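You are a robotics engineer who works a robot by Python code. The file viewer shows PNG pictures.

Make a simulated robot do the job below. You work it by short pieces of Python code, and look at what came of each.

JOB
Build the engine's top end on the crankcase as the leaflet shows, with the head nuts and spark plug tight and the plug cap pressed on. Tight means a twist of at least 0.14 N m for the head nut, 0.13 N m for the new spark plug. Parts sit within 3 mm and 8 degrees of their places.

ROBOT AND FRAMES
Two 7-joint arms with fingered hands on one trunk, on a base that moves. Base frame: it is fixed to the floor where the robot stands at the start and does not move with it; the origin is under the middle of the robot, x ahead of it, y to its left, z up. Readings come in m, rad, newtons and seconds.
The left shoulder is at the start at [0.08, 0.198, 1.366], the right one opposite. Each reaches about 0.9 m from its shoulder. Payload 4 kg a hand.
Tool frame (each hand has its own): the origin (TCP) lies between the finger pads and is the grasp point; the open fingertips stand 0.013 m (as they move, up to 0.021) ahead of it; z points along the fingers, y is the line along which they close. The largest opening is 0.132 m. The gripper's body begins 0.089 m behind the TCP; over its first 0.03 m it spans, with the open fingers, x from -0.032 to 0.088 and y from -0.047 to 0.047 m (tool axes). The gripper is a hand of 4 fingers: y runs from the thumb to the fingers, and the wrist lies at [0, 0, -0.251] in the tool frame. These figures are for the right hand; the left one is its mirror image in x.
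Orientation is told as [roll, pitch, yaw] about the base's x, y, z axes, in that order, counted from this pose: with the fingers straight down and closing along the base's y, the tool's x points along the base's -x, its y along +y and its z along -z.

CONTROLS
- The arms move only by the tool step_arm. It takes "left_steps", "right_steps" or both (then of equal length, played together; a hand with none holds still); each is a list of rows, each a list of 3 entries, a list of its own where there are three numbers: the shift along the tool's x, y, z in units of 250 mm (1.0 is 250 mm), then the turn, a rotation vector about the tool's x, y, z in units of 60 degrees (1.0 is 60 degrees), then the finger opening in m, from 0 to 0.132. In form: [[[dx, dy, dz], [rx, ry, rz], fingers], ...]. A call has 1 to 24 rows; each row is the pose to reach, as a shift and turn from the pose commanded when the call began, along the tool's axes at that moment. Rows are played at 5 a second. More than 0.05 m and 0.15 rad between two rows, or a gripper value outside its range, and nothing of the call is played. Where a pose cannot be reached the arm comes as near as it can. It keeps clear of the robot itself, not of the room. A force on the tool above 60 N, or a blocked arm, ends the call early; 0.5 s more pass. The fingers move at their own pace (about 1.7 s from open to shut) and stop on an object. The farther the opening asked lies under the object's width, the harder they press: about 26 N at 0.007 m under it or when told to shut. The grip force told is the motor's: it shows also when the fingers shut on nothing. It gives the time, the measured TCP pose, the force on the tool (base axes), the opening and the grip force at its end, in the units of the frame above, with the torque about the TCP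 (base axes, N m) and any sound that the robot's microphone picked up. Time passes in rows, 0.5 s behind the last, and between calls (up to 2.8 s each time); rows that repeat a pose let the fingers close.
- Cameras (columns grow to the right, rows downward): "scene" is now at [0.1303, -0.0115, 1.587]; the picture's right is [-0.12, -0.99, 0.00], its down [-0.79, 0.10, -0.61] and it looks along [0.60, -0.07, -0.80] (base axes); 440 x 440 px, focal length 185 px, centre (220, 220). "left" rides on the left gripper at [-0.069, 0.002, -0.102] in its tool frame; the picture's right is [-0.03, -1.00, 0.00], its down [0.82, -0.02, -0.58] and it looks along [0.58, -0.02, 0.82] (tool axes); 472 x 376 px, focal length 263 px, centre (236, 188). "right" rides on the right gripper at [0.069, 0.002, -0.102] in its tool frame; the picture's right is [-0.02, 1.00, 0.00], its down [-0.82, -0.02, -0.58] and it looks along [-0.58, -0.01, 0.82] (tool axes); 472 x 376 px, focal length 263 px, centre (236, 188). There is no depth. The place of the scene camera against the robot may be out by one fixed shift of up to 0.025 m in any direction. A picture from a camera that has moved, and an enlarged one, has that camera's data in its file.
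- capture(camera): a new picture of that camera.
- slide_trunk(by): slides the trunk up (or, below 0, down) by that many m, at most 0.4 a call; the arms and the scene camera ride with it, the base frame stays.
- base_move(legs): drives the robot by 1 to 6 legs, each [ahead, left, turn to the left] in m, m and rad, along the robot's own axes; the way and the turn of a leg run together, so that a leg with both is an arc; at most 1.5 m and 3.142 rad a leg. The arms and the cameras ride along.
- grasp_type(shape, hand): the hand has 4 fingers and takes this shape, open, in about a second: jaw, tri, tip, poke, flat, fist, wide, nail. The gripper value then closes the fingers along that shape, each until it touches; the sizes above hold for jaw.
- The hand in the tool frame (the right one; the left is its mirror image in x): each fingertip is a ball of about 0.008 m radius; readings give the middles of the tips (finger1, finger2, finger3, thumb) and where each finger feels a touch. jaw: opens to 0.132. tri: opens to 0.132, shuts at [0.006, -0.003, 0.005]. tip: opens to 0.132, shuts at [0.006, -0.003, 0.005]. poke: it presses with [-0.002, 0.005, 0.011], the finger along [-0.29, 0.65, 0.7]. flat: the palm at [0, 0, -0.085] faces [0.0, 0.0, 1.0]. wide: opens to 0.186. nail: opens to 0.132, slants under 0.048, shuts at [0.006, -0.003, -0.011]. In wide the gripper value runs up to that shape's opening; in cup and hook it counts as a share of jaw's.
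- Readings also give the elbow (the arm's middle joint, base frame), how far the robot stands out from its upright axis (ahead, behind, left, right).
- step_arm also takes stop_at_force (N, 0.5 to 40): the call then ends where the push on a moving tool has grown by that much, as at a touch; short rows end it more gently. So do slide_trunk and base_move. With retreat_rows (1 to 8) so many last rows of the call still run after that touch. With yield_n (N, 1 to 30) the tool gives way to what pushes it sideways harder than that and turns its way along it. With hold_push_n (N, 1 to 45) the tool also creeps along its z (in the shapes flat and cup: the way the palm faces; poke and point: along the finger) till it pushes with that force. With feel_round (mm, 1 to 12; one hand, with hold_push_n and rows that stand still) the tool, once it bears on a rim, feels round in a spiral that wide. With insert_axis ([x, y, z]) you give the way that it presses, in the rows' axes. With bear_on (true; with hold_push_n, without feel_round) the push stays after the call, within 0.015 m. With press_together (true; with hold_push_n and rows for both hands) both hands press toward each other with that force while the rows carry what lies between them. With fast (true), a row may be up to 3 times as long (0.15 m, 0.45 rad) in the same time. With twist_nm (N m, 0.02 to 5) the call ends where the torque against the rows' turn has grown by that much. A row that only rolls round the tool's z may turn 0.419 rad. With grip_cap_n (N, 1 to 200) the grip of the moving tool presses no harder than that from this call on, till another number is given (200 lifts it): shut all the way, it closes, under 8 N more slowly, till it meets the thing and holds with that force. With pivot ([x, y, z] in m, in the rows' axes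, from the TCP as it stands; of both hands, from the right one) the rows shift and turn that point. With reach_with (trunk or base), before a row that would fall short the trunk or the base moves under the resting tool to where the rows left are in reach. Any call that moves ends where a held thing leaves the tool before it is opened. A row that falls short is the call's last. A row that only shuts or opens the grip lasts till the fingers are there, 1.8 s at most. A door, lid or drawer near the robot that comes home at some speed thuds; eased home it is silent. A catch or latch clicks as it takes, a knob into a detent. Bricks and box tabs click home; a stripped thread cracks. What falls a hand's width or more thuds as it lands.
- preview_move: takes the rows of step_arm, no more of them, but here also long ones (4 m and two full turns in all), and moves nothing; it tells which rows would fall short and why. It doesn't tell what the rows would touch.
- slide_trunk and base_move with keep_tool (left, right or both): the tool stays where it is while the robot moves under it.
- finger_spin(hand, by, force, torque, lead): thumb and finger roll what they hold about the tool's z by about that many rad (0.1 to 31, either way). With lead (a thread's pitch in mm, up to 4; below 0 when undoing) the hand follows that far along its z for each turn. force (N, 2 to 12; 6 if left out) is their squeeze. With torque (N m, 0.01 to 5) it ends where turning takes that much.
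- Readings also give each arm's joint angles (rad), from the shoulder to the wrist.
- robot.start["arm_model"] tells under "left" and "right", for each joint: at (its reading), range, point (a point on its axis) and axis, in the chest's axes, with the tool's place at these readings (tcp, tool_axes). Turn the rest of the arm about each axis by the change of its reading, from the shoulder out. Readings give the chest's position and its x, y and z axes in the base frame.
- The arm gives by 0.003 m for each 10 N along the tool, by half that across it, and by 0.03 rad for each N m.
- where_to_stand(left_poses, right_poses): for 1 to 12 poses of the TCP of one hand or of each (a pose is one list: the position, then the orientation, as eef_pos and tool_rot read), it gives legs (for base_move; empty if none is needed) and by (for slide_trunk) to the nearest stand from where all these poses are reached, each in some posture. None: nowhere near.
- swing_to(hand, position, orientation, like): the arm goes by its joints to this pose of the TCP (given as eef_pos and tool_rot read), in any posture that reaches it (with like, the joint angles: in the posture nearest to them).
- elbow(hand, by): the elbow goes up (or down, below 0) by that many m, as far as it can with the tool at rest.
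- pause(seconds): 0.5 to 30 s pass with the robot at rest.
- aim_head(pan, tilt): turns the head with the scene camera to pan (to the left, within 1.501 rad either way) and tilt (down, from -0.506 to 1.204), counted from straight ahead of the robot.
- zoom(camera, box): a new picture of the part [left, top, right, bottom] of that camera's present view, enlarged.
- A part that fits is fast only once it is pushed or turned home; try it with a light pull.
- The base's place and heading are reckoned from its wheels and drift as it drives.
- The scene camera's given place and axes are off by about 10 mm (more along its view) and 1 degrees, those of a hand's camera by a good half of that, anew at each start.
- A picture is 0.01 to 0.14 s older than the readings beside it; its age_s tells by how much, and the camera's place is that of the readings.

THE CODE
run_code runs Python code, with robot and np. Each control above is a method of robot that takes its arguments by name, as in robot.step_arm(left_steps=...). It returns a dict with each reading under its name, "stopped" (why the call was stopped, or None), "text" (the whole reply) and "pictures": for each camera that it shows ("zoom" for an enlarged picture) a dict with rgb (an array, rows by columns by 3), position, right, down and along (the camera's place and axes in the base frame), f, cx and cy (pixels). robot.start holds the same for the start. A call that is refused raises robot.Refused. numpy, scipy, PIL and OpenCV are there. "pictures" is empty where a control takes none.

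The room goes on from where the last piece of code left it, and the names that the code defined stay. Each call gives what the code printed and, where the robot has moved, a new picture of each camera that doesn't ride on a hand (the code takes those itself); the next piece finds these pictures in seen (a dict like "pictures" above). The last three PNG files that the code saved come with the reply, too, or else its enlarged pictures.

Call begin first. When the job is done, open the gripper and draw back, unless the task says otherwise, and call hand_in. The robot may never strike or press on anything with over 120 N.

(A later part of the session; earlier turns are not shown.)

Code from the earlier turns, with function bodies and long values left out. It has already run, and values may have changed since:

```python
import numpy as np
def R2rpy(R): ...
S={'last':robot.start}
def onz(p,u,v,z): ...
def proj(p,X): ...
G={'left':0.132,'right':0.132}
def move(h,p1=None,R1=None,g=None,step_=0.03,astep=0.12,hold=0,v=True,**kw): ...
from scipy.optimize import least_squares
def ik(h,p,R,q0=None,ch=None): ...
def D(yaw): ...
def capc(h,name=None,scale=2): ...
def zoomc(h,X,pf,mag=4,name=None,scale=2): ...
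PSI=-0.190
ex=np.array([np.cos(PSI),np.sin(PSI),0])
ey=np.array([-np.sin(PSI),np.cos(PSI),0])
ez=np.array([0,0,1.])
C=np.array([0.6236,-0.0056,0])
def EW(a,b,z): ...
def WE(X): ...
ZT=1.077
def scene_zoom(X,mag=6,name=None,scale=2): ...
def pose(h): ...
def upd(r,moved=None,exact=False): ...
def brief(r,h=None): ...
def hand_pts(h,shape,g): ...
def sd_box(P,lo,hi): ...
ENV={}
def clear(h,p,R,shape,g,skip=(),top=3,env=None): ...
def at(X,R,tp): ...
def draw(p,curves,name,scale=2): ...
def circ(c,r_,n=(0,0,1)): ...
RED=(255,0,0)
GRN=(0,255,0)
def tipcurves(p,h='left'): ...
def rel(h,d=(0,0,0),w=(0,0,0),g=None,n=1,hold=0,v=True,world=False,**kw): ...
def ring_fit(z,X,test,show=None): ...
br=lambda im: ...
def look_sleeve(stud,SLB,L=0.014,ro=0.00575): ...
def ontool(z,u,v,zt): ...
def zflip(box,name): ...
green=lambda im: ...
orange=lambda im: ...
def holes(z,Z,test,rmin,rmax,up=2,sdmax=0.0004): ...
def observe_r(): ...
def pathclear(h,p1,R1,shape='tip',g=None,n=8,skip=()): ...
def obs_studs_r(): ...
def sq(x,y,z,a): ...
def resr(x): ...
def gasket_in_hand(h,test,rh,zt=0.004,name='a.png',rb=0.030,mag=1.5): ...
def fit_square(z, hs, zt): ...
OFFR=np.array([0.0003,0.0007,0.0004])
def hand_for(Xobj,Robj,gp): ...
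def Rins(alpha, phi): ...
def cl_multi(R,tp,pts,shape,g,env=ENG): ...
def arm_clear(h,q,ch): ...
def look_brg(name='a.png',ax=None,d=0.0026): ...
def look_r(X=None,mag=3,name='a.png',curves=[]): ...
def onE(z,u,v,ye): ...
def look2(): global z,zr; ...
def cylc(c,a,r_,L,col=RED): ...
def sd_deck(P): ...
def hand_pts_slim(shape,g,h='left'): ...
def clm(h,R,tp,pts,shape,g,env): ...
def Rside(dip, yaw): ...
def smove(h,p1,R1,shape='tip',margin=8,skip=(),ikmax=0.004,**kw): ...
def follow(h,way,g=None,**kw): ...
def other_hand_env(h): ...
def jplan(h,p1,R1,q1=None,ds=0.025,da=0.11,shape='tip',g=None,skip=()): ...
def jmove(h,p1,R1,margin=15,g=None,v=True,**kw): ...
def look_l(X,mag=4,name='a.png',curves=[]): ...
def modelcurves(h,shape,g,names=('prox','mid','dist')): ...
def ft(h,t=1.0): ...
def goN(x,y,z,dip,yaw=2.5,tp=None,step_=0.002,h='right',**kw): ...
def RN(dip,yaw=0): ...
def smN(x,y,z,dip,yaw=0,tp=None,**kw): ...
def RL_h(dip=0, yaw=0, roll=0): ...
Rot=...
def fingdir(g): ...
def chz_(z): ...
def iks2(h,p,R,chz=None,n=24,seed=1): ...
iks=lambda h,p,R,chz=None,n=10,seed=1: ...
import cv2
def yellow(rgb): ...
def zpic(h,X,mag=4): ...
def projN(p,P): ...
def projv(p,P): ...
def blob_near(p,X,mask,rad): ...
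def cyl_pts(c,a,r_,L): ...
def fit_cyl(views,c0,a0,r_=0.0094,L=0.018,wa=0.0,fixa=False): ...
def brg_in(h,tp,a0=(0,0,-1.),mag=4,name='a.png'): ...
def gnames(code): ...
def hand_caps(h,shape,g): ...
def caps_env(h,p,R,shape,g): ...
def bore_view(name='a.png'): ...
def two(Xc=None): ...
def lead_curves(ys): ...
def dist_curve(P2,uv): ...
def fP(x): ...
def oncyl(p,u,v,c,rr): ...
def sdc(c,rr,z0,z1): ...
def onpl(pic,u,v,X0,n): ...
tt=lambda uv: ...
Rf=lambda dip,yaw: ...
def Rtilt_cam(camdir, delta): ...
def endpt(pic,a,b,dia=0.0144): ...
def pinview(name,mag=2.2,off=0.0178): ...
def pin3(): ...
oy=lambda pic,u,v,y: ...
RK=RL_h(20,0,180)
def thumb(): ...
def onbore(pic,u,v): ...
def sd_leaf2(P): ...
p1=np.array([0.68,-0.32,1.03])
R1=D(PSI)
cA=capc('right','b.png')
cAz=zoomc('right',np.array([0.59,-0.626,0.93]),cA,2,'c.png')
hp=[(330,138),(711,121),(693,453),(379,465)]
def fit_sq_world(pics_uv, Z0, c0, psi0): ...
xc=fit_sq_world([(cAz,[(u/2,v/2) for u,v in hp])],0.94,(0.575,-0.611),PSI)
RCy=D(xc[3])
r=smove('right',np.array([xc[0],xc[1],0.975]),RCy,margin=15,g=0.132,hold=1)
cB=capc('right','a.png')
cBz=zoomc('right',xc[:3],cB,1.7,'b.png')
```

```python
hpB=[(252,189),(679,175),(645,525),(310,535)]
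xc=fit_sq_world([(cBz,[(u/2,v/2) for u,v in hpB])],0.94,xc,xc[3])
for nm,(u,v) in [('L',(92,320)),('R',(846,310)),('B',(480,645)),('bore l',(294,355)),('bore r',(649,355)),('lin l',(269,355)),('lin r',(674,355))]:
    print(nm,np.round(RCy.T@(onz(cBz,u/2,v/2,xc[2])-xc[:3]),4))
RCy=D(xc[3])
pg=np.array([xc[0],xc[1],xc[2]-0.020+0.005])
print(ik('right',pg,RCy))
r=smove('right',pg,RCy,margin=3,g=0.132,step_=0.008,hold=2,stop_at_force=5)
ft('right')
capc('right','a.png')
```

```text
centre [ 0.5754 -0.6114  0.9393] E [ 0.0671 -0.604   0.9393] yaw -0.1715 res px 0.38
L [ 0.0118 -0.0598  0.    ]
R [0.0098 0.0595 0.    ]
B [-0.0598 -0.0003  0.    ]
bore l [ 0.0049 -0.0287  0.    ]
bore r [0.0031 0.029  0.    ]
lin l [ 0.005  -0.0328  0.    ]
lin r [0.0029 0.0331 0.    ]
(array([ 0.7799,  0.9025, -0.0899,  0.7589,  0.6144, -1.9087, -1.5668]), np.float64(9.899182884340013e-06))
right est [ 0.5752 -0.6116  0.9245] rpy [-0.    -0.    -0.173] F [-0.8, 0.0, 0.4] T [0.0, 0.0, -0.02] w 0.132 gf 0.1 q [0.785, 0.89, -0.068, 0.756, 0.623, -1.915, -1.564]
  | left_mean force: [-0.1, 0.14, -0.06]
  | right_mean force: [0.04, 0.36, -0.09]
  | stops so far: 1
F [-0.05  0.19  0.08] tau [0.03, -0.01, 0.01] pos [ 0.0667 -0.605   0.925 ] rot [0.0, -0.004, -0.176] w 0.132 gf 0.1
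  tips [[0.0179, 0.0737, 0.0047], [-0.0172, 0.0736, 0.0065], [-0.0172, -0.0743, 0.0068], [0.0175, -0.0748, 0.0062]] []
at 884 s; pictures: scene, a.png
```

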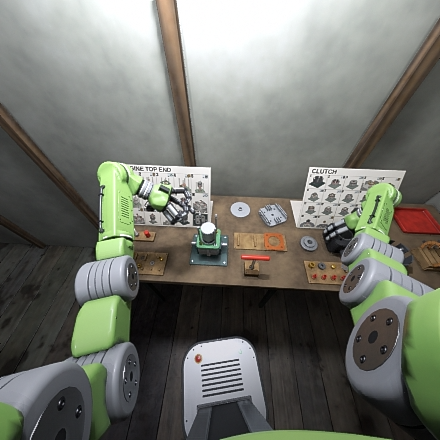

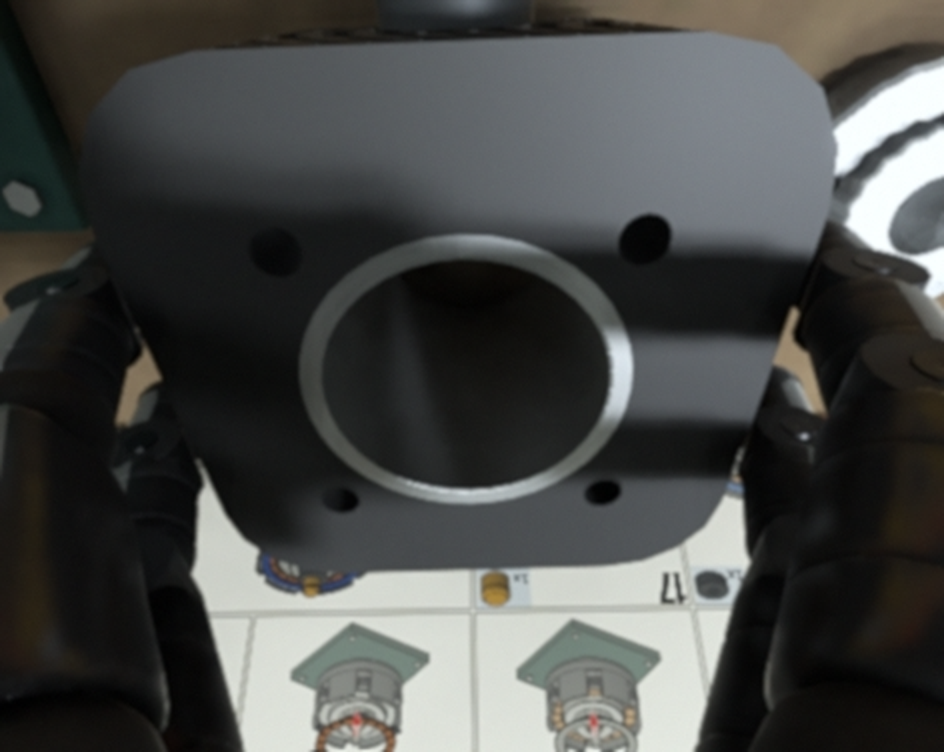

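```python
r=rel('right',g=0.12,hold=1,grip_cap_n=200)
r=rel('right',g=0.10,hold=3,grip_cap_n=200)
ft('right')
r=rel('right',d=(0,0,0.012),world=True,n=6,hold=2)
r=ft('right');print(r['text'])
capc('right','a.png')
scene_zoom(xc[:3]-ez*0.04,5,'b.png')
```

```text
right est [ 0.5754 -0.612   0.9248] rpy [ 0.001 -0.002 -0.174] F [-0.2, -0.6, -0.4] T [0.05, -0.06, 0.02] w 0.1206 gf 7.0 q [0.787, 0.89, -0.068, 0.757, 0.625, -1.915, -1.566]
  | left_mean force: [-0.19, -0.21, -0.22]
  | right_mean force: [0.12, 0.0, 0.54]
  | right_touch: [[0.0176, 0.0602, 0.0059], [-0.0181, 0.0596, 0.0059], [-0.0184, -0.0599, 0.0053], [0.0181, -0.0596, -0.0153]]
  | stops so far: 1
right est [ 0.5753 -0.6121  0.9249] rpy [ 0.002 -0.002 -0.174] F [-0.8, -1.5, 0.2] T [0.09, -0.05, 0.02] w 0.1193 gf 25.6 q [0.787, 0.89, -0.068, 0.756, 0.625, -1.915, -1.567]
  | left_mean force: [0.2, -0.07, -0.02]
  | right_mean force: [0.19, -1.06, 0.62]
  | right_touch: [[0.018, 0.0607, 0.0052], [-0.018, 0.0605, 0.0061], [-0.0182, -0.0607, 0.0073], [0.018, -0.0604, -0.0154]]
  | stops so far: 1
F [-0.01 -1.85  0.46] tau [0.06, -0.05, 0.03] pos [ 0.0667 -0.6054  0.9252] rot [0.004, -0.002, -0.176] w 0.1193 gf 26.3
  tips [[0.0179, 0.0651, 0.0054], [-0.0175, 0.0645, 0.0066], [-0.0178, -0.0642, 0.0066], [0.0181, -0.0654, 0.0064]] [('right_touch', [[0.0177, 0.0602, 0.0051], [-0.0179, 0.0598, 0.0053], [-0.0179, -0.0601, 0.0069], [0.018, -0.0604, -0.0147]])]
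right est [ 0.5754 -0.6121  0.937 ] rpy [ 0.002 -0.002 -0.175] F [0.6, -0.1, -13.1] T [-0.03, -0.03, -0.03] w 0.119 gf 26.1 q [0.787, 0.853, -0.028, 0.812, 0.665, -1.997, -1.522]
  | left_mean force: [-0.28, 0.11, -0.1]
  | right_mean force: [0.01, 0.16, -12.61]
  | right_touch: [[0.0185, 0.0594, 0.0048], [-0.0187, 0.0603, 0.0056], [-0.0186, -0.0603, 0.0077], [0.0178, -0.0596, -0.0155]]
  | stops so far: 1
F [  0.08  -0.17 -12.95] tau [-0.04, -0.02, 0.0] pos [ 0.067  -0.6048  0.9358] rot [0.003, 0.0, -0.176] w 0.119 gf 26.4
  tips [[0.0179, 0.0651, 0.0054], [-0.0179, 0.0644, 0.0069], [-0.0178, -0.0642, 0.0066], [0.0181, -0.0654, 0.0064]] [('right_touch', [[0.0178, 0.0602, 0.0054], [-0.0186, 0.0606, 0.006], [-0.0178, -0.06, 0.0079], [0.0187, -0.0603, -0.0153]])]
time: 890.9
left_eef_pos: [0.6337, 0.046, 1.1292]
left_tool_rot: [0.003, 0.955, 1.385]
left_force: [0.0, -0.3, -0.6]
left_mean force: [-0.12, 0.12, -0.08]
left_wrist_torque: [0.03, 0.04, 0.0]
left_gripper_width: 0.0
left_grip_force: 0.0
left_shape: poke
left_fingertips: [[-0.018, 0.0111, -0.0333], [0.0183, 0.0107, -0.0331], [0.0181, -0.0113, -0.033], [0.0002, 0.0013, 0.0045]]
left_joint angles: [0.106, 0.201, 1.154, 0.452, 2.004, -2.529, -2.107]
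left_elbow: [0.3667, 0.221, 1.2413]
right_eef_pos: [0.5752, -0.6122, 0.9358]
right_tool_rot: [0.003, 0.0, -0.176]
right_force: [-0.2, -0.1, -12.7]
right_mean force: [0.08, -0.17, -12.95]
right_wrist_torque: [-0.04, -0.02, 0.0]
right_gripper_width: 0.119
right_grip_force: 26.4
right_shape: jaw
right_fingertips: [[0.0179, 0.0651, 0.0054], [-0.0179, 0.0644, 0.0069], [-0.0178, -0.0642, 0.0066], [0.0181, -0.0654, 0.0064]]
right_touch: [[0.0178, 0.0602, 0.0054], [-0.0186, 0.0606, 0.006], [-0.0178, -0.06, 0.0079], [0.0187, -0.0603, -0.0153]]
right_joint angles: [0.785, 0.853, -0.028, 0.81, 0.663, -1.995, -1.522]
right_elbow: [0.3534, -0.3947, 1.2079]
trunk travel left (down, up): [-0.816, 0.024]
robot x, y, heading: [0.0775, 0.0007, -0.0]
stands out: [0.653, 0.275, 0.31, 0.692]
chest position: [0.0851, -0.0041, 1.4069]
chest axes: [[1.0, -0.0021, -0.0042], [0.0021, 1.0, 0.0029], [0.0042, -0.0029, 1.0]]
head pan, tilt: [-0.124, 0.92]
stops so far: 1
at 891 s; pictures: scene, a.png, b.png
```

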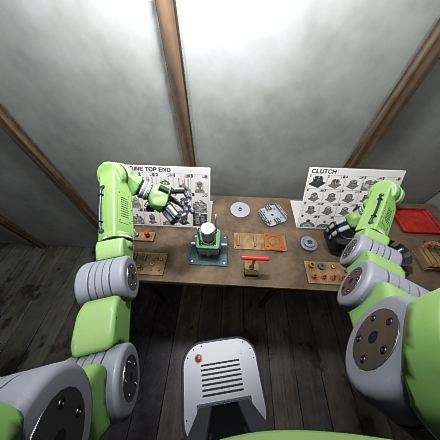

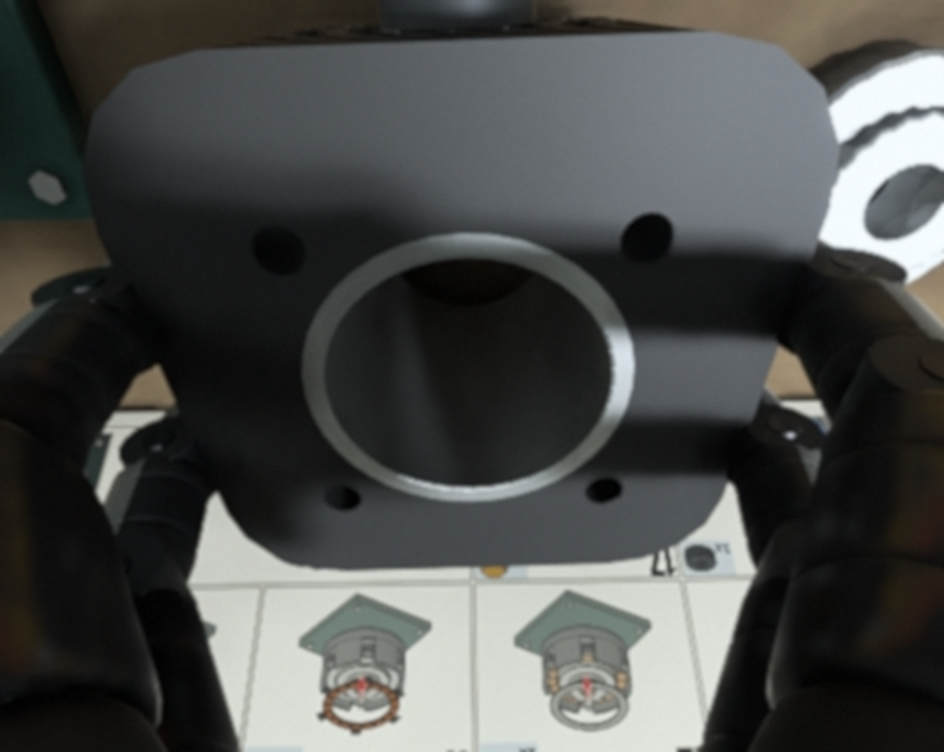

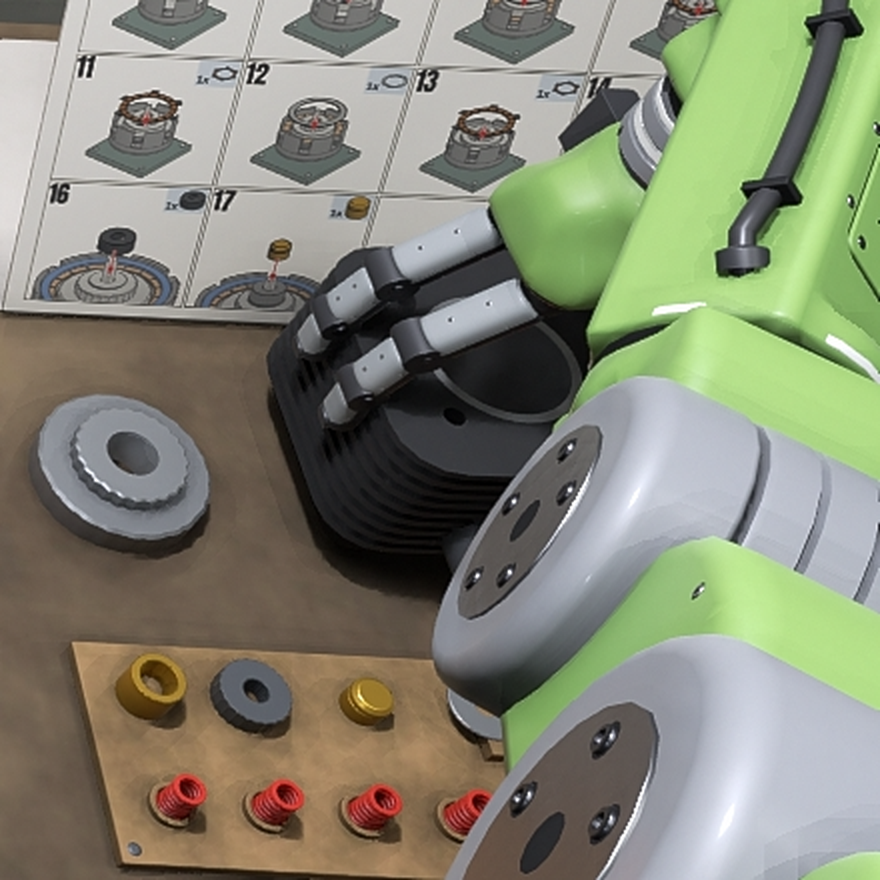

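```python
def ring_edge(z,c,Rt,r0,dr=0.0018,n=90,sign=-1):
    # edge points along radial profiles in the plane (c,Rt x,y); sign=-1: bright inside -> dark outside
    im=cv2.GaussianBlur(np.asarray(z['rgb']).astype(np.float32).mean(2),(0,0),0.8);H,W=im.shape
    from scipy.ndimage import map_coordinates
    rs=np.linspace(r0-dr,r0+dr,61);out=[]
    for a in np.linspace(0,2*np.pi,n,endpoint=False):
        dv=Rt[:,0]*np.cos(a)+Rt[:,1]*np.sin(a);uv=proj(z,c+rs[:,None]*dv)
        if uv.min()<2 or uv[:,0].max()>W-2 or uv[:,1].max()>H-2: continue
        pr=map_coordinates(im,[uv[:,1]-0.5,uv[:,0]-0.5],order=1);gr=np.gradient(pr)*sign;k=np.argmax(gr)
        if 3<k<57 and gr[k]>0.4:
            w=np.clip(gr-0.6*gr[k],0,None);out.append((uv*w[:,None]).sum(0)/w.sum())
    return np.array(out)
def cyl_in_hand(x0=None,name='a.png',hole_uv=None):
    pf=capc('right');x=np.array([0,0,-0.015,0,0,0.]) if x0 is None else np.array(x0)
    z=zoomc('right',pf['tcp']+pf['Rt']@x[:3],pf,1.8)
    M=np.array([[-1,-1,0],[-1,1,0],[1,1,0],[1,-1,0]])*0.031
    for it in range(2):
        Rg=z['Rt']@Rot.from_rotvec(x[3:]).as_matrix();c=z['tcp']+z['Rt']@x[:3]
        E=[(np.zeros(3),0.033,ring_edge(z,c,Rg,0.033))]+[(m,0.0044,ring_edge(z,c+Rg@m,Rg,0.0044,0.0018,30,+1)) for m in M]
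        def res(x):
            Rg=z['Rt']@Rot.from_rotvec(x[3:]).as_matrix();c=z['tcp']+z['Rt']@x[:3];o=[]
            for m,r_,uv in E:
                if len(uv)==0: continue
                P=np.array([onpl(z,u,v,c,Rg[:,2]) for u,v in uv]);o.append((np.linalg.norm(P-c-Rg@m,axis=1)-r_)*1000)
            return np.concatenate(o)
        s=least_squares(res,x,x_scale=1e-3,loss='soft_l1',f_scale=0.1);x=s.x
    print('in hand',np.round(x,4),'n',[len(e[2]) for e in E],'rms',np.round(np.median(np.abs(s.fun)),3))
    Rg=z['Rt']@Rot.from_rotvec(x[3:]).as_matrix();c=z['tcp']+z['Rt']@x[:3]
    if name: draw(z,[(circ(c+Rg@m,r_,Rg[:,2]),RED) for m,r_,_ in E],name)
    return x
gp=cyl_in_hand(name=None)
pL=EW(0,0.135,1.04)
r=smove('left',EW(0,0.135,1.10),RK,'poke',margin=15,g=0.0)
r=robot.grasp_type(shape='tip',hand='left');upd(r);G['left']=0.132
r=smove('left',pL,RK,'tip',margin=15,g=0.132,hold=1)
gp2=cyl_in_hand(gp,'a.png')
capc('left','b.png')
```

```text
in hand [ 0.0002  0.0005 -0.0142  0.0056  0.0076 -0.0042] n [90, 30, 30, 24, 28] rms 0.061
left est [0.6489 0.1276 1.0996] rpy [0.002 1.223 1.381] F [0.2, 0.0, 0.1] T [-0.01, 0.0, -0.01] w 0.0 gf 0.0 q [0.304, 0.513, 0.789, 0.178, 2.262, -2.663, -2.3]
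  | right_touch: [[0.0186, 0.0602, 0.0045], [-0.0175, 0.0598, 0.0062], [-0.0173, -0.0601, 0.0072], [0.0182, -0.0604, -0.015]]
  | stops so far: 1
left est [0.6491 0.1265 1.0405] rpy [-0.001  1.221  1.378] F [0.7, -0.2, 0.5] T [-0.01, -0.02, 0.02] w 0.1311 gf 0.1 q [0.302, 0.597, 0.494, 0.291, 2.122, -2.545, -2.498]
  | right_touch: [[0.0175, 0.06, 0.0051], [-0.0182, 0.0602, 0.0061], [-0.0184, -0.0591, 0.0072], [0.0183, -0.0602, -0.0152]]
  | stops so far: 1
in hand [ 0.0002  0.0005 -0.0142  0.0059  0.0071 -0.0038] n [90, 29, 30, 26, 30] rms 0.064
at 895 s; pictures: scene, a.png, b.png
```

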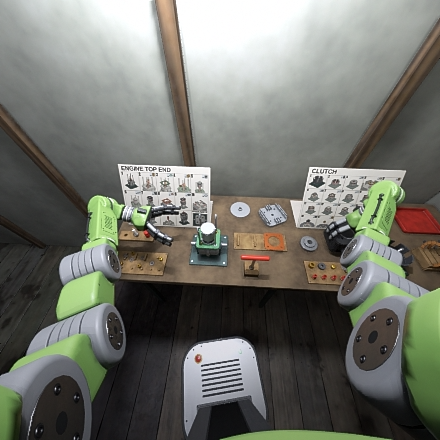

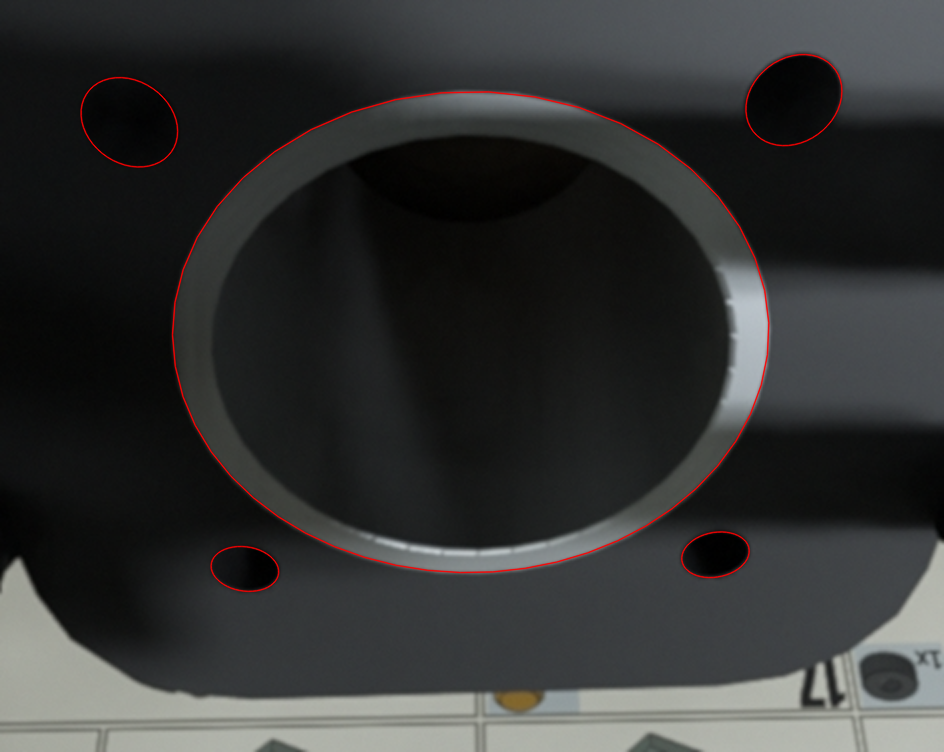

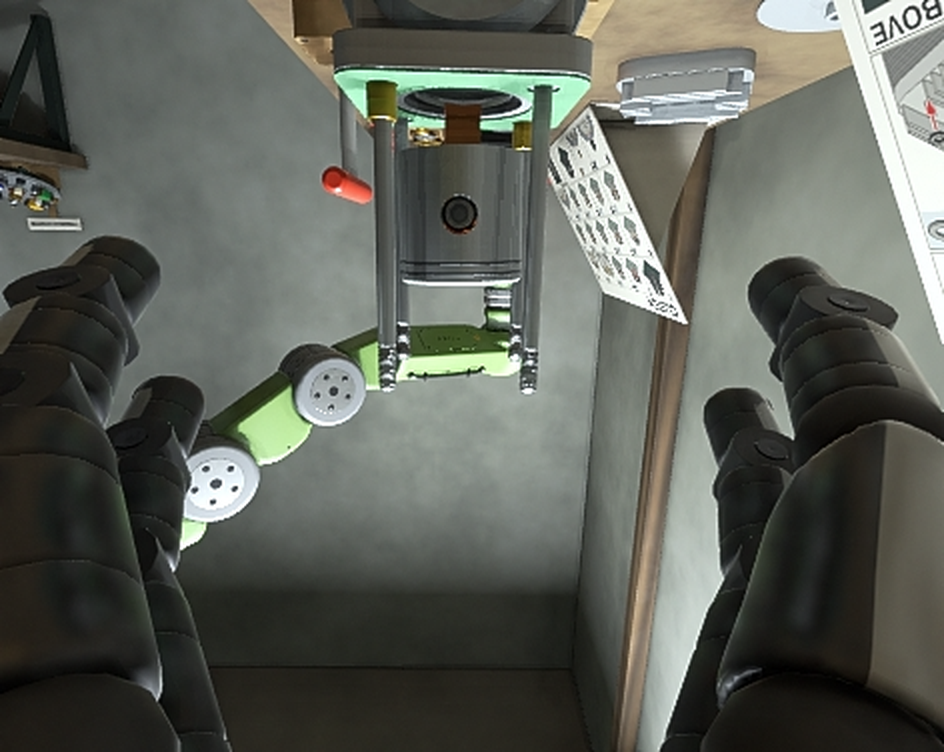

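```python
del ENV['cyl']
def cyl_pts():
    g_=np.linspace(-0.06,0.06,7);P=[(a,b,z_) for a in g_ for b in g_ for z_ in (-0.014,0.02,0.05,0.076)]
    P+=[(0.095,b,z_) for b in (-0.018,0.018) for z_ in (0.02,0.06)];return np.array(P)
CP=cyl_pts()
def load_clear(p,R,pts,skip=()):
    W=pts@R.T+p;return min((round(float(f(W).min())*1000,1),k) for k,f in ENV.items() if k not in skip)
Rn2=D(PSI)
wps=[(np.array([0.568,-0.605,1.0]),RCy),(np.array([0.62,-0.47,1.06]),Rn2),(np.array([0.675,-0.32,1.12]),Rn2),(np.array([0.685,-0.20,1.175]),Rn2),(np.array([0.66,-0.09,1.175]),Rn2),(np.array([C[0],C[1],1.175]),Rn2)]
q=S['last']['right_joint angles'];p0=pose('right')[0]
for p1,R1 in wps:
    for t in (0.33,0.66,1):
        p=p0+t*(p1-p0);q,e=ik('right',p,R1,q);print(np.round(p,3),np.round(q,2),round(e,4),load_clear(p,R1,CP),clear('right',p,R1,'tip',0.12,top=1))
    p0=p1
```

```text
[ 0.573 -0.61   0.957] [ 0.78  0.82  0.02  0.87  0.72 -2.11 -1.46] 0.0 (10.9, 'disc') [(61.7, 'hub', 'mid')]
[ 0.57  -0.607  0.978] [ 0.78  0.78  0.07  0.92  0.79 -2.22 -1.39] 0.0 (28.3, 'disc') [(70.2, 'hub', 'dist')]
[ 0.568 -0.605  1.   ] [ 0.78  0.76  0.13  0.96  0.87 -2.34 -1.32] 0.0 (49.3, 'disc') [(79.8, 'hub', 'dist')]
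[ 0.585 -0.56   1.02 ] [ 0.7   0.66  0.24  1.04  1.   -2.52 -1.09] 0.0001 (56.7, 'leaf2') [(103.7, 'leaf2', 'box')]
[ 0.602 -0.516  1.04 ] [ 0.62  0.57  0.37  1.06  1.14 -2.69 -0.87] 0.0 (54.0, 'leaf2') [(100.9, 'leaf2', 'box')]
[ 0.62 -0.47  1.06] [ 0.53  0.5   0.54  1.02  1.26 -2.83 -0.65] 0.0 (51.1, 'leaf2') [(98.0, 'leaf2', 'box')]
[ 0.638 -0.42   1.08 ] [ 0.43  0.41  0.76  0.89  1.29 -2.86 -0.52] 0.0 (48.3, 'leaf2') [(95.2, 'leaf2', 'box')]
[ 0.656 -0.371  1.1  ] [ 0.33  0.39  0.91  0.76  1.29 -2.86 -0.42] 0.0 (45.5, 'leaf2') [(92.4, 'leaf2', 'box')]
[ 0.675 -0.32   1.12 ] [ 0.23  0.41  1.    0.65  1.29 -2.86 -0.31] 0.0001 (42.6, 'leaf2') [(89.5, 'leaf2', 'box')]
[ 0.678 -0.28   1.138] [ 0.15  0.4   1.13  0.54  1.29 -2.86 -0.24] 0.0 (80.5, 'leaf2') [(102.8, 'leaf2', 'dist')]
[ 0.682 -0.241  1.156] [ 0.07  0.41  1.21  0.44  1.29 -2.86 -0.16] 0.0 (120.0, 'leaf2') [(111.7, 'leaf2', 'dist')]
[ 0.685 -0.2    1.175] [-0.01  0.46  1.26  0.34  1.29 -2.86 -0.09] 0.0 (87.3, 'studBR') [(99.3, 'leaflet', 'mid')]
[ 0.677 -0.164  1.175] [-0.08  0.42  1.32  0.32  1.28 -2.85 -0.02] 0.0 (55.5, 'studBR') [(99.0, 'studBR', 'dist')]
[ 0.669 -0.127  1.175] [-0.15  0.4   1.36  0.3   1.27 -2.84  0.04] 0.0 (27.5, 'studBR') [(86.7, 'studBR', 'dist')]
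[ 0.66  -0.09   1.175] [-0.22  0.39  1.38  0.28  1.25 -2.82  0.09] 0.0 (22.0, 'studBR') [(87.0, 'studBR', 'dist')]
[ 0.648 -0.062  1.175] [-0.28  0.36  1.42  0.27  1.24 -2.81  0.15] 0.0 (22.0, 'studBR') [(86.4, 'studBL', 'dist')]
[ 0.636 -0.034  1.175] [-0.34  0.35  1.45  0.25  1.23 -2.8   0.19] 0.0 (22.2, 'studBL') [(85.3, 'studBL', 'dist')]
[ 0.624 -0.006  1.175] [-0.41  0.34  1.46  0.24  1.22 -2.78  0.24] 0.0 (23.7, 'studBL') [(91.4, 'studBL', 'dist')]
at 895 s; pictures: none, as the robot has not moved
```

```python
wps=[(np.array([0.572,-0.61,0.99]),RCy),(np.array([0.625,-0.475,1.01]),Rn2),(np.array([0.685,-0.32,1.04]),Rn2),(np.array([0.705,-0.22,1.10]),Rn2),(np.array([0.70,-0.19,1.175]),Rn2)]
q=S['last']['right_joint angles'];p0=pose('right')[0];ok=True
for p1,R1 in wps:
    for t in (0.33,0.66,1):
        p=p0+t*(p1-p0);q,e=ik('right',p,R1,q);lc=load_clear(p,R1,CP);print(np.round(p,3),np.round(q[5],2),round(e,4),lc)
        if e>0.002 or (lc[0]<25 and p[2]>0.99): ok=False
    p0=p1
if ok:
    for p1,R1 in wps:
        r=move('right',p1,R1,step_=0.015,v=False)
        print(np.round(pose('right')[0],4),r['right_force'],r['right_gripper_width'],r['stopped'],'out of reach' in r['text'])
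        if r['stopped'] or 'out of reach' in r['text']: brief(r,'right');break
    gp=cyl_in_hand(gp,None)
    capc('left','b.png')
```

```text
[ 0.574 -0.611  0.954] -2.08 0.0 (10.7, 'disc')
[ 0.573 -0.611  0.972] -2.17 0.0 (23.0, 'disc')
[ 0.572 -0.61   0.99 ] -2.26 0.0 (40.1, 'disc')
[ 0.589 -0.565  0.997] -2.38 0.0001 (45.5, 'leaf2')
[ 0.607 -0.521  1.003] -2.48 0.0 (38.9, 'leaf2')
[ 0.625 -0.475  1.01 ] -2.55 0.0 (32.1, 'leaf2')
[ 0.645 -0.424  1.02 ] -2.63 0.0 (25.4, 'leaf2')
[ 0.665 -0.373  1.03 ] -2.67 0.0 (18.7, 'leaf2')
[ 0.685 -0.32   1.04 ] -2.68 0.0001 (42.9, 'leaf2')
[ 0.692 -0.287  1.06 ] -2.76 0.0 (76.5, 'leaf2')
[ 0.698 -0.254  1.08 ] -2.81 0.0 (110.2, 'leaf2')
[ 0.705 -0.22   1.1  ] -2.84 0.0 (104.2, 'studBR')
[ 0.703 -0.21   1.125] -2.86 0.0 (94.2, 'studBR')
[ 0.702 -0.2    1.15 ] -2.86 0.0 (84.3, 'studBR')
[ 0.7   -0.19   1.175] -2.86 0.0 (77.2, 'studBR')
at 895 s; pictures: none, as the robot has not moved
```

```python
wps=[(np.array([0.568,-0.605,0.99]),RCy),(np.array([0.605,-0.475,1.005]),Rn2),(np.array([0.655,-0.33,1.02]),Rn2),(np.array([0.70,-0.24,1.06]),Rn2),(np.array([0.705,-0.21,1.11]),Rn2),(np.array([0.70,-0.18,1.175]),Rn2)]
q=S['last']['right_joint angles'];p0=pose('right')[0];ok=True
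for p1,R1 in wps:
    for t in (0.33,0.66,1):
        p=p0+t*(p1-p0);q,e=ik('right',p,R1,q);lc=load_clear(p,R1,CP);print(np.round(p,3),np.round(q[5],2),round(e,4),lc)
        if e>0.002 or (lc[0]<25 and p[2]>0.99): ok=False
    p0=p1
if ok:
    for p1,R1 in wps:
        r=move('right',p1,R1,step_=0.015,v=False)
        print(np.round(pose('right')[0],4),r['right_force'],r['right_gripper_width'],r['stopped'],'out of reach' in r['text'])
        if r['stopped'] or 'out of reach' in r['text']: brief(r,'right');break
    gp=cyl_in_hand(gp,None)
    capc('left','b.png')
```

```text
[ 0.573 -0.61   0.954] -2.09 0.0 (9.3, 'disc')
[ 0.57  -0.607  0.972] -2.19 0.0 (21.9, 'disc')
[ 0.568 -0.605  0.99 ] -2.29 0.0 (39.4, 'disc')
[ 0.58  -0.562  0.995] -2.42 0.0001 (44.0, 'disc')
[ 0.592 -0.519  1.   ] -2.52 0.0 (48.9, 'disc')
[ 0.605 -0.475  1.005] -2.61 0.0 (49.6, 'leaf2')
[ 0.621 -0.427  1.01 ] -2.67 0.0 (44.0, 'leaf2')
[ 0.638 -0.379  1.015] -2.7 0.0 (38.5, 'leaf2')
[ 0.655 -0.33   1.02 ] -2.71 0.0 (32.8, 'leaf2')
[ 0.67  -0.3    1.033] -2.73 0.0 (59.3, 'leaf2')
[ 0.685 -0.271  1.046] -2.73 0.0 (85.4, 'head')
[ 0.7  -0.24  1.06] -2.73 0.0 (99.0, 'head')
[ 0.702 -0.23   1.076] -2.78 0.0 (107.9, 'deck')
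[ 0.703 -0.22   1.093] -2.83 0.0 (104.3, 'studBR')
[ 0.705 -0.21   1.11 ] -2.86 0.0 (94.3, 'studBR')
[ 0.703 -0.2    1.131] -2.86 0.0 (84.3, 'studBR')
[ 0.702 -0.19   1.153] -2.86 0.0002 (74.3, 'studBR')
[ 0.7   -0.18   1.175] -2.86 0.0 (67.7, 'studBR')
[ 0.5677 -0.6052  0.9899] [0.2, 0.0, -12.6] 0.119 None False
[ 0.6056 -0.4745  1.0052] [0.5, 0.8, -12.7] 0.1189 None False
[ 0.6548 -0.3294  1.0201] [0.9, -0.7, -13.2] 0.1189 None False
[ 0.6995 -0.24    1.0588] [-0.1, 0.0, -13.2] 0.1189 None False
[ 0.7045 -0.2103  1.1098] [-0.3, 0.9, -12.9] 0.119 None False
[ 0.6998 -0.1798  1.1754] [0.7, 0.2, -12.9] 0.119 None False
in hand [ 0.0001  0.0004 -0.0134  0.0049  0.0031 -0.0036] n [90, 30, 30, 30, 30] rms 0.066
at 907 s; pictures: scene, b.png
```

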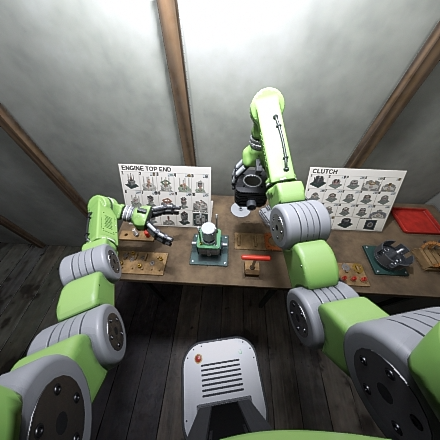

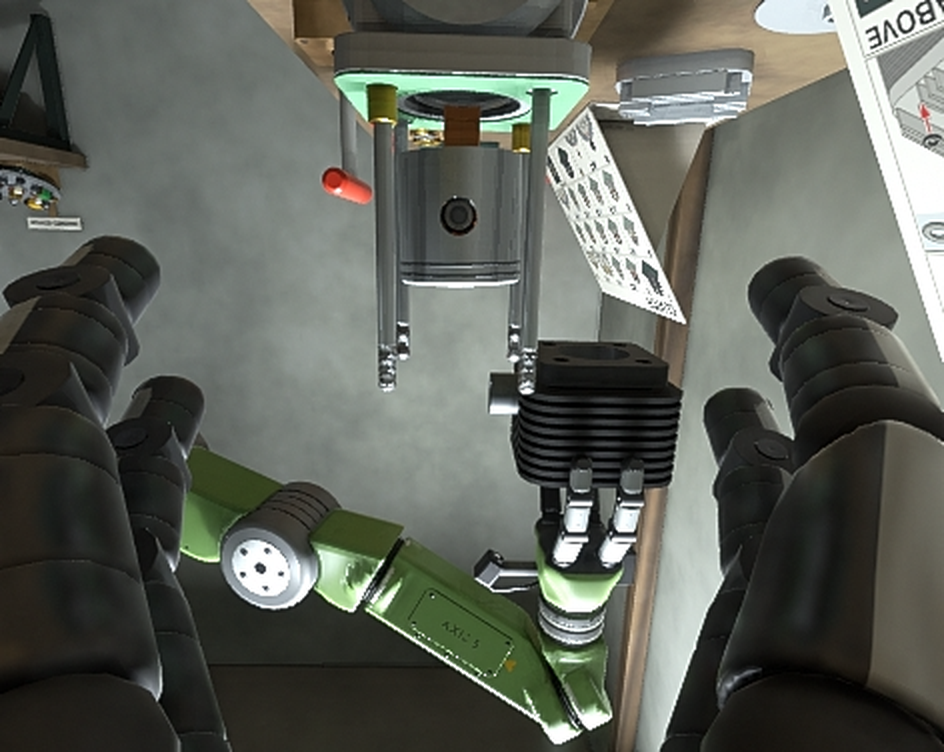

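```python
def cyl_to(zb,dx=0,dy=0,dpsi=0,tilt=(0,0)):
    # hand pose so that the cylinder's bottom centre is at EW(dx,dy,zb)
    Robj=Rot.from_rotvec(ex*tilt[0]+ey*tilt[1]).as_matrix()@D(PSI+dpsi)
    top=EW(dx,dy,zb)-Robj@np.array([0,0,0.09])
    return hand_for(top,Robj,gp)
r=move('right',np.array([0.66,-0.09,1.175]),Rn2,step_=0.015,v=False)
p1,R1=cyl_to(1.090,*(OFFR[:2]*0));print(p1,R2rpy(R1))
r=move('right',np.array([p1[0],p1[1],1.174]),R1,step_=0.012,v=False)
r=move('right',p1,R1,step_=0.004,hold=1)
gp=cyl_in_hand(gp,None)
zL=look_l(EW(0,0,1.08),3.5,'a.png')
scene_zoom(EW(0,0,1.08),4,'b.png')
```

```text
[ 0.6237 -0.006   1.1666] [ 0.0049 -0.0031 -0.1936]
right est [ 0.6237 -0.0057  1.1666] rpy [ 0.005 -0.002 -0.195] F [0.6, 0.0, -13.5] T [-0.03, -0.01, 0.01] w 0.1186 gf 25.8 q [-0.394, 0.3, 1.506, 0.213, 1.148, -2.695, 0.166]
  | right_touch: [[0.0181, 0.0603, 0.005], [-0.0175, 0.0599, 0.0057], [-0.0175, -0.0596, 0.0067], [0.0176, -0.0597, 0.005]]
  | stops so far: 1
in hand [ 0.0001  0.0005 -0.0131  0.0077  0.0066 -0.0034] n [90, 30, 30, 28, 24] rms 0.067
at 912 s; pictures: scene, a.png, b.png
```

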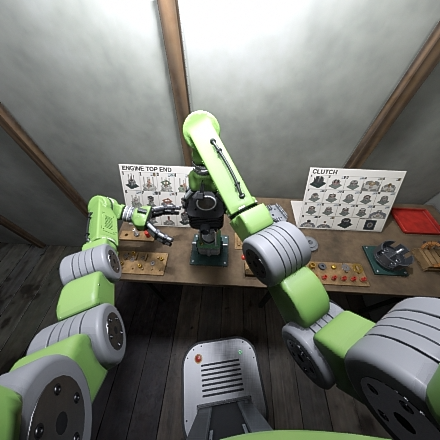

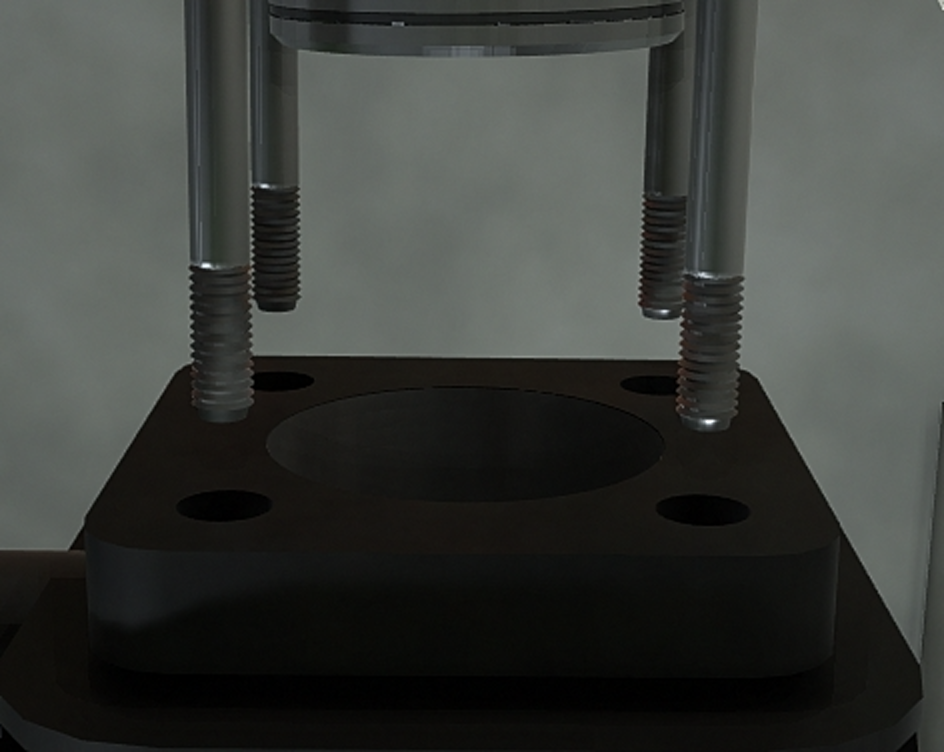

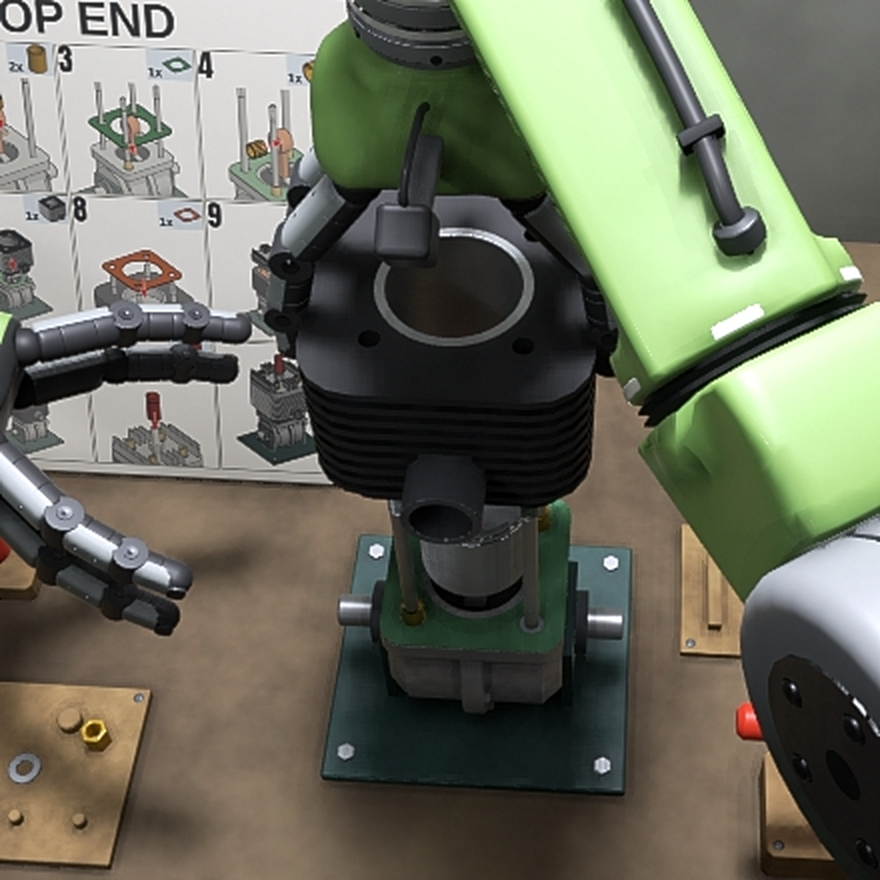

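```python
def under_fit(z,x0,name='a.png',rh=0.006,rb=0.0289):
    x=np.array(x0,float)
    M=np.array([[-1,-1,0],[-1,1,0],[1,1,0],[1,-1,0]])*0.031
    RE=np.c_[ex,ey,ez]
    zz=dict(z);zz['rgb']=np.clip(np.asarray(z['rgb']).astype(np.float32)*5,0,255)
    for it in range(3):
        Rg=RE@Rot.from_rotvec(x[3:]).as_matrix();c=EW(*x[:3])
        E=[(m,rh,ring_edge(zz,c+Rg@m,Rg,rh,0.003 if it==0 else 0.0015,40,+1)) for m in M]
        def res(x):
            Rg=RE@Rot.from_rotvec(x[3:]).as_matrix();c=EW(*x[:3]);o=[]
            for m,r_,uv in E:
                if len(uv)==0: continue
                cu=proj(z,circ(c+Rg@m,r_,Rg[:,2]));a,b=cu[:-1],cu[1:];d=b-a
                t=np.clip(((uv[:,None]-a[None])*d[None]).sum(2)/(d*d).sum(1)[None],0,1)
                o.append(np.linalg.norm(uv[:,None]-a[None]-t[...,None]*d[None],axis=2).min(1))
            return np.concatenate(o+[x[3:5]*100])
        s=least_squares(res,x,x_scale=1e-3,loss='cauchy',f_scale=0.5);x=s.x
    print('under',np.round(x,4),[len(e[2]) for e in E],np.round(np.median(np.abs(s.fun)),2))
    Rg=RE@Rot.from_rotvec(x[3:]).as_matrix();c=EW(*x[:3])
    zz['rgb']=np.clip(np.asarray(z['rgb']).astype(np.float32)*2.5,0,255)
    draw(zz,[(circ(c+Rg@m,r_,Rg[:,2]),RED) for m,r_,_ in E]+[(circ(c,rb,Rg[:,2]),RED)]+[(circ(EW(m[0],m[1],ZT),0.003),GRN) for m in M],name)
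    return x
xs=fit_sq_world([(zL,[(224/2,506/2),(703/2,510/2),(274/2,381/2),(659/2,385/2)])],1.09,C,PSI)
xt=fit_sq_world([(zL,[(222/2,416/2),(707/2,425/2),(277/2,307/2),(662/2,315/2)])],ZT,C,PSI)
e_=WE(xs[:3]);xu=under_fit(zL,[e_[0],e_[1],e_[2],0,0,xs[3]-PSI])
```

```text
centre [ 0.623  -0.0044  1.0892] E [-0.0008  0.0011  1.0892] yaw -0.1902 res px 0.63
centre [ 0.623  -0.0051  1.0775] E [-0.0007  0.0004  1.0775] yaw -0.1823 res px 0.62
under [-0.0007  0.0004  1.0894 -0.0008  0.0053  0.0036] [32, 40, 40, 35] 0.33
at 912 s; pictures: a.png
```

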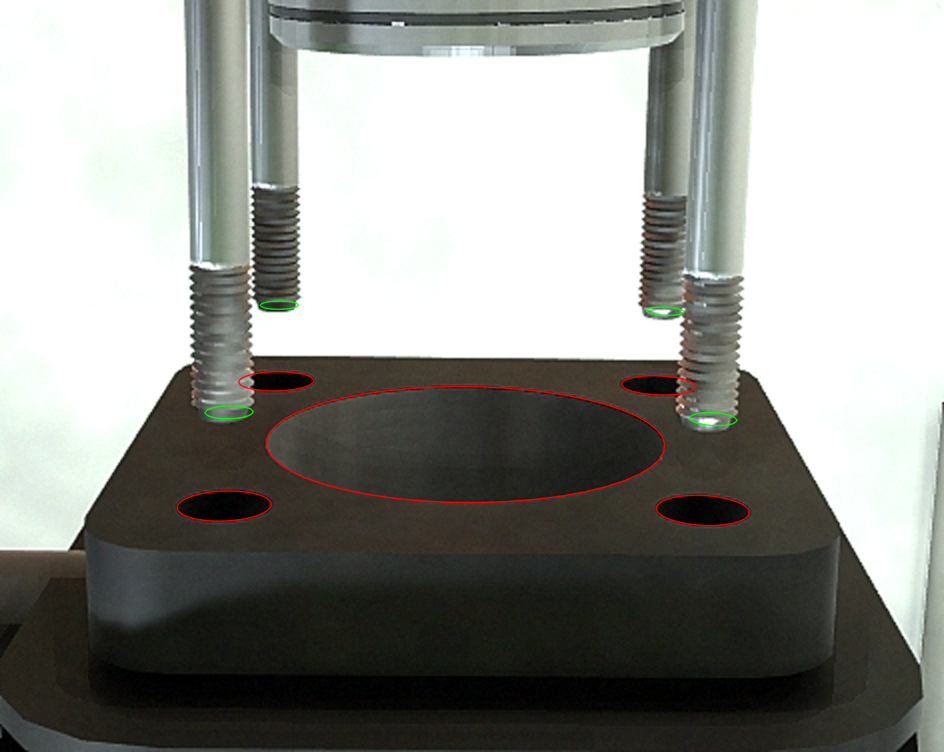

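```python
p,R=pose('right')
# take out the 0.3 deg tilt about the bottom centre
b=p+R@(gp[:3]+Rot.from_rotvec(gp[3:]).as_matrix()@np.array([0,0,0.09]))
dR=Rot.from_rotvec(-ey*0.003+ez*0.003).as_matrix()
r=move('right',b+dR@(p-b)-ez*0.006,dR@R,step_=0.003,v=False)
p,R=pose('right')
r=move('right',p-ez*0.036,R,step_=0.002,hold=2,stop_at_force=5)
ft('right')
gp=cyl_in_hand(gp,None)
zL=look_l(EW(0,0,1.04),3.5,'a.png')
```

```text
right est [ 0.6236 -0.0056  1.1245] rpy [ 0.005 -0.005 -0.191] F [0.5, 0.7, -13.0] T [0.0, 0.01, 0.02] w 0.1186 gf 25.8 q [-0.396, 0.204, 1.428, 0.354, 1.061, -2.597, 0.075]
  | left_mean force: [-0.15, 0.09, -0.18]
  | right_mean force: [0.23, 0.26, -12.73]
  | right_touch: [[0.0184, 0.0597, 0.005], [-0.0181, 0.06, 0.0057], [-0.0184, -0.0601, 0.0062], [0.0181, -0.0601, 0.005]]
  | stops so far: 1
F [ -0.09   0.05 -12.67] tau [-0.03, 0.0, 0.01] pos [-0.0001 -0.      1.1247] rot [0.005, -0.007, -0.19] w 0.1186 gf 25.8
  tips [[0.0179, 0.0651, 0.0054], [-0.0179, 0.0644, 0.0069], [-0.0178, -0.0642, 0.0066], [0.0185, -0.0641, 0.0076]] [('right_touch', [[0.0184, 0.0598, 0.005], [-0.0179, 0.0601, 0.0064], [-0.0183, -0.0597, 0.0067], [0.0177, -0.0587, 0.0054]])]
in hand [ 0.0001  0.0006 -0.0129  0.009   0.0105 -0.0032] n [90, 30, 30, 30, 28] rms 0.062
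at 919 s; pictures: scene, a.png
```

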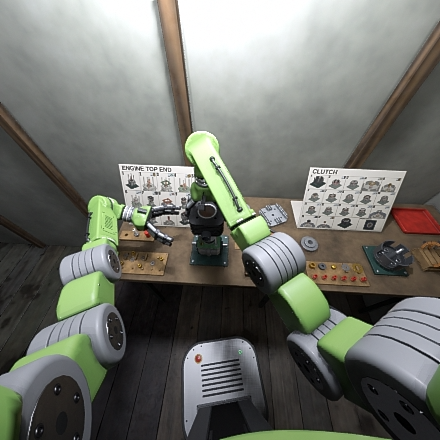

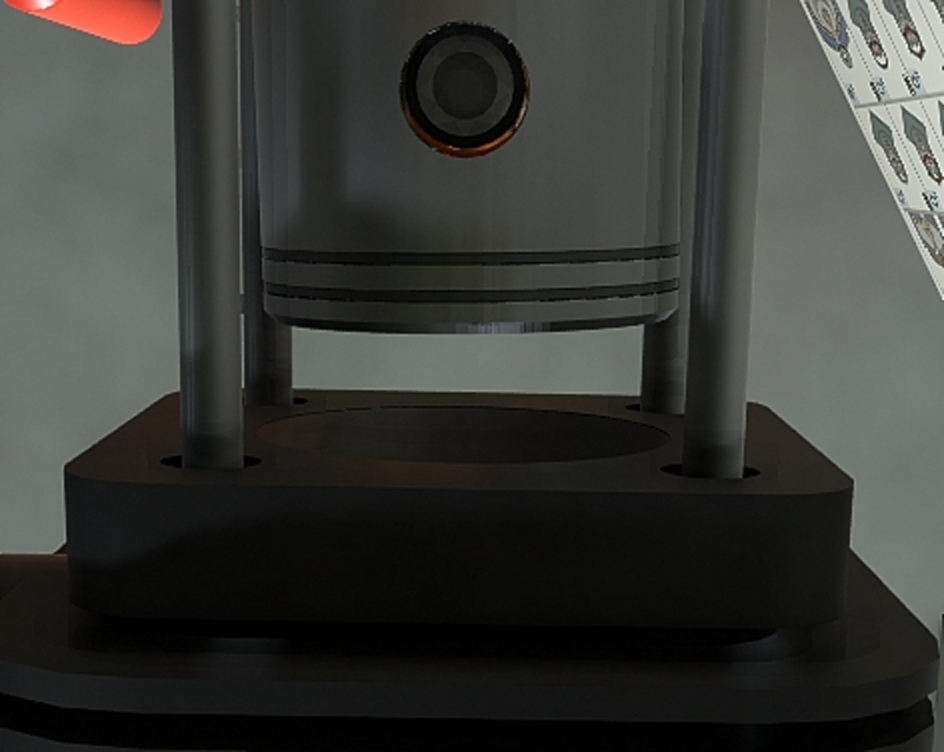

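```python
p,R=pose('right')
r=move('right',p-ez*0.012,R,step_=0.002,stop_at_force=5,v=False)
p,R=pose('right')
r=move('right',p-ez*0.022,R,step_=0.001,hold=2,stop_at_force=5)
ft('right')
zL=look_l(EW(0,0,1.0),3.0,'a.png')
```

```text
right est [ 0.6237 -0.0057  1.0903] rpy [ 0.005 -0.006 -0.191] F [-0.5, -0.4, -13.1] T [-0.02, 0.0, 0.02] w 0.1186 gf 25.9 q [-0.396, 0.159, 1.346, 0.442, 0.991, -2.508, 0.002]
  | left_mean force: [0.15, -0.16, 0.43]
  | right_mean force: [0.11, 0.28, -13.22]
  | right_touch: [[0.0179, 0.0598, 0.0047], [-0.0183, 0.0601, 0.0058], [-0.0175, -0.0595, 0.0075], [0.0177, -0.06, 0.0052]]
  | stops so far: 1
F [ -0.19   0.05 -12.79] tau [0.0, 0.0, 0.01] pos [ 0.0005 -0.0006  1.0901] rot [0.005, -0.007, -0.19] w 0.1186 gf 25.6
  tips [[0.0179, 0.0651, 0.0054], [-0.0179, 0.0644, 0.0069], [-0.0178, -0.0642, 0.0066], [0.0185, -0.0641, 0.0076]] [('right_touch', [[0.0187, 0.0603, 0.0043], [-0.0186, 0.0595, 0.006], [-0.018, -0.0593, 0.0067], [0.0183, -0.0599, 0.0052]])]
at 927 s; pictures: scene, a.png
```

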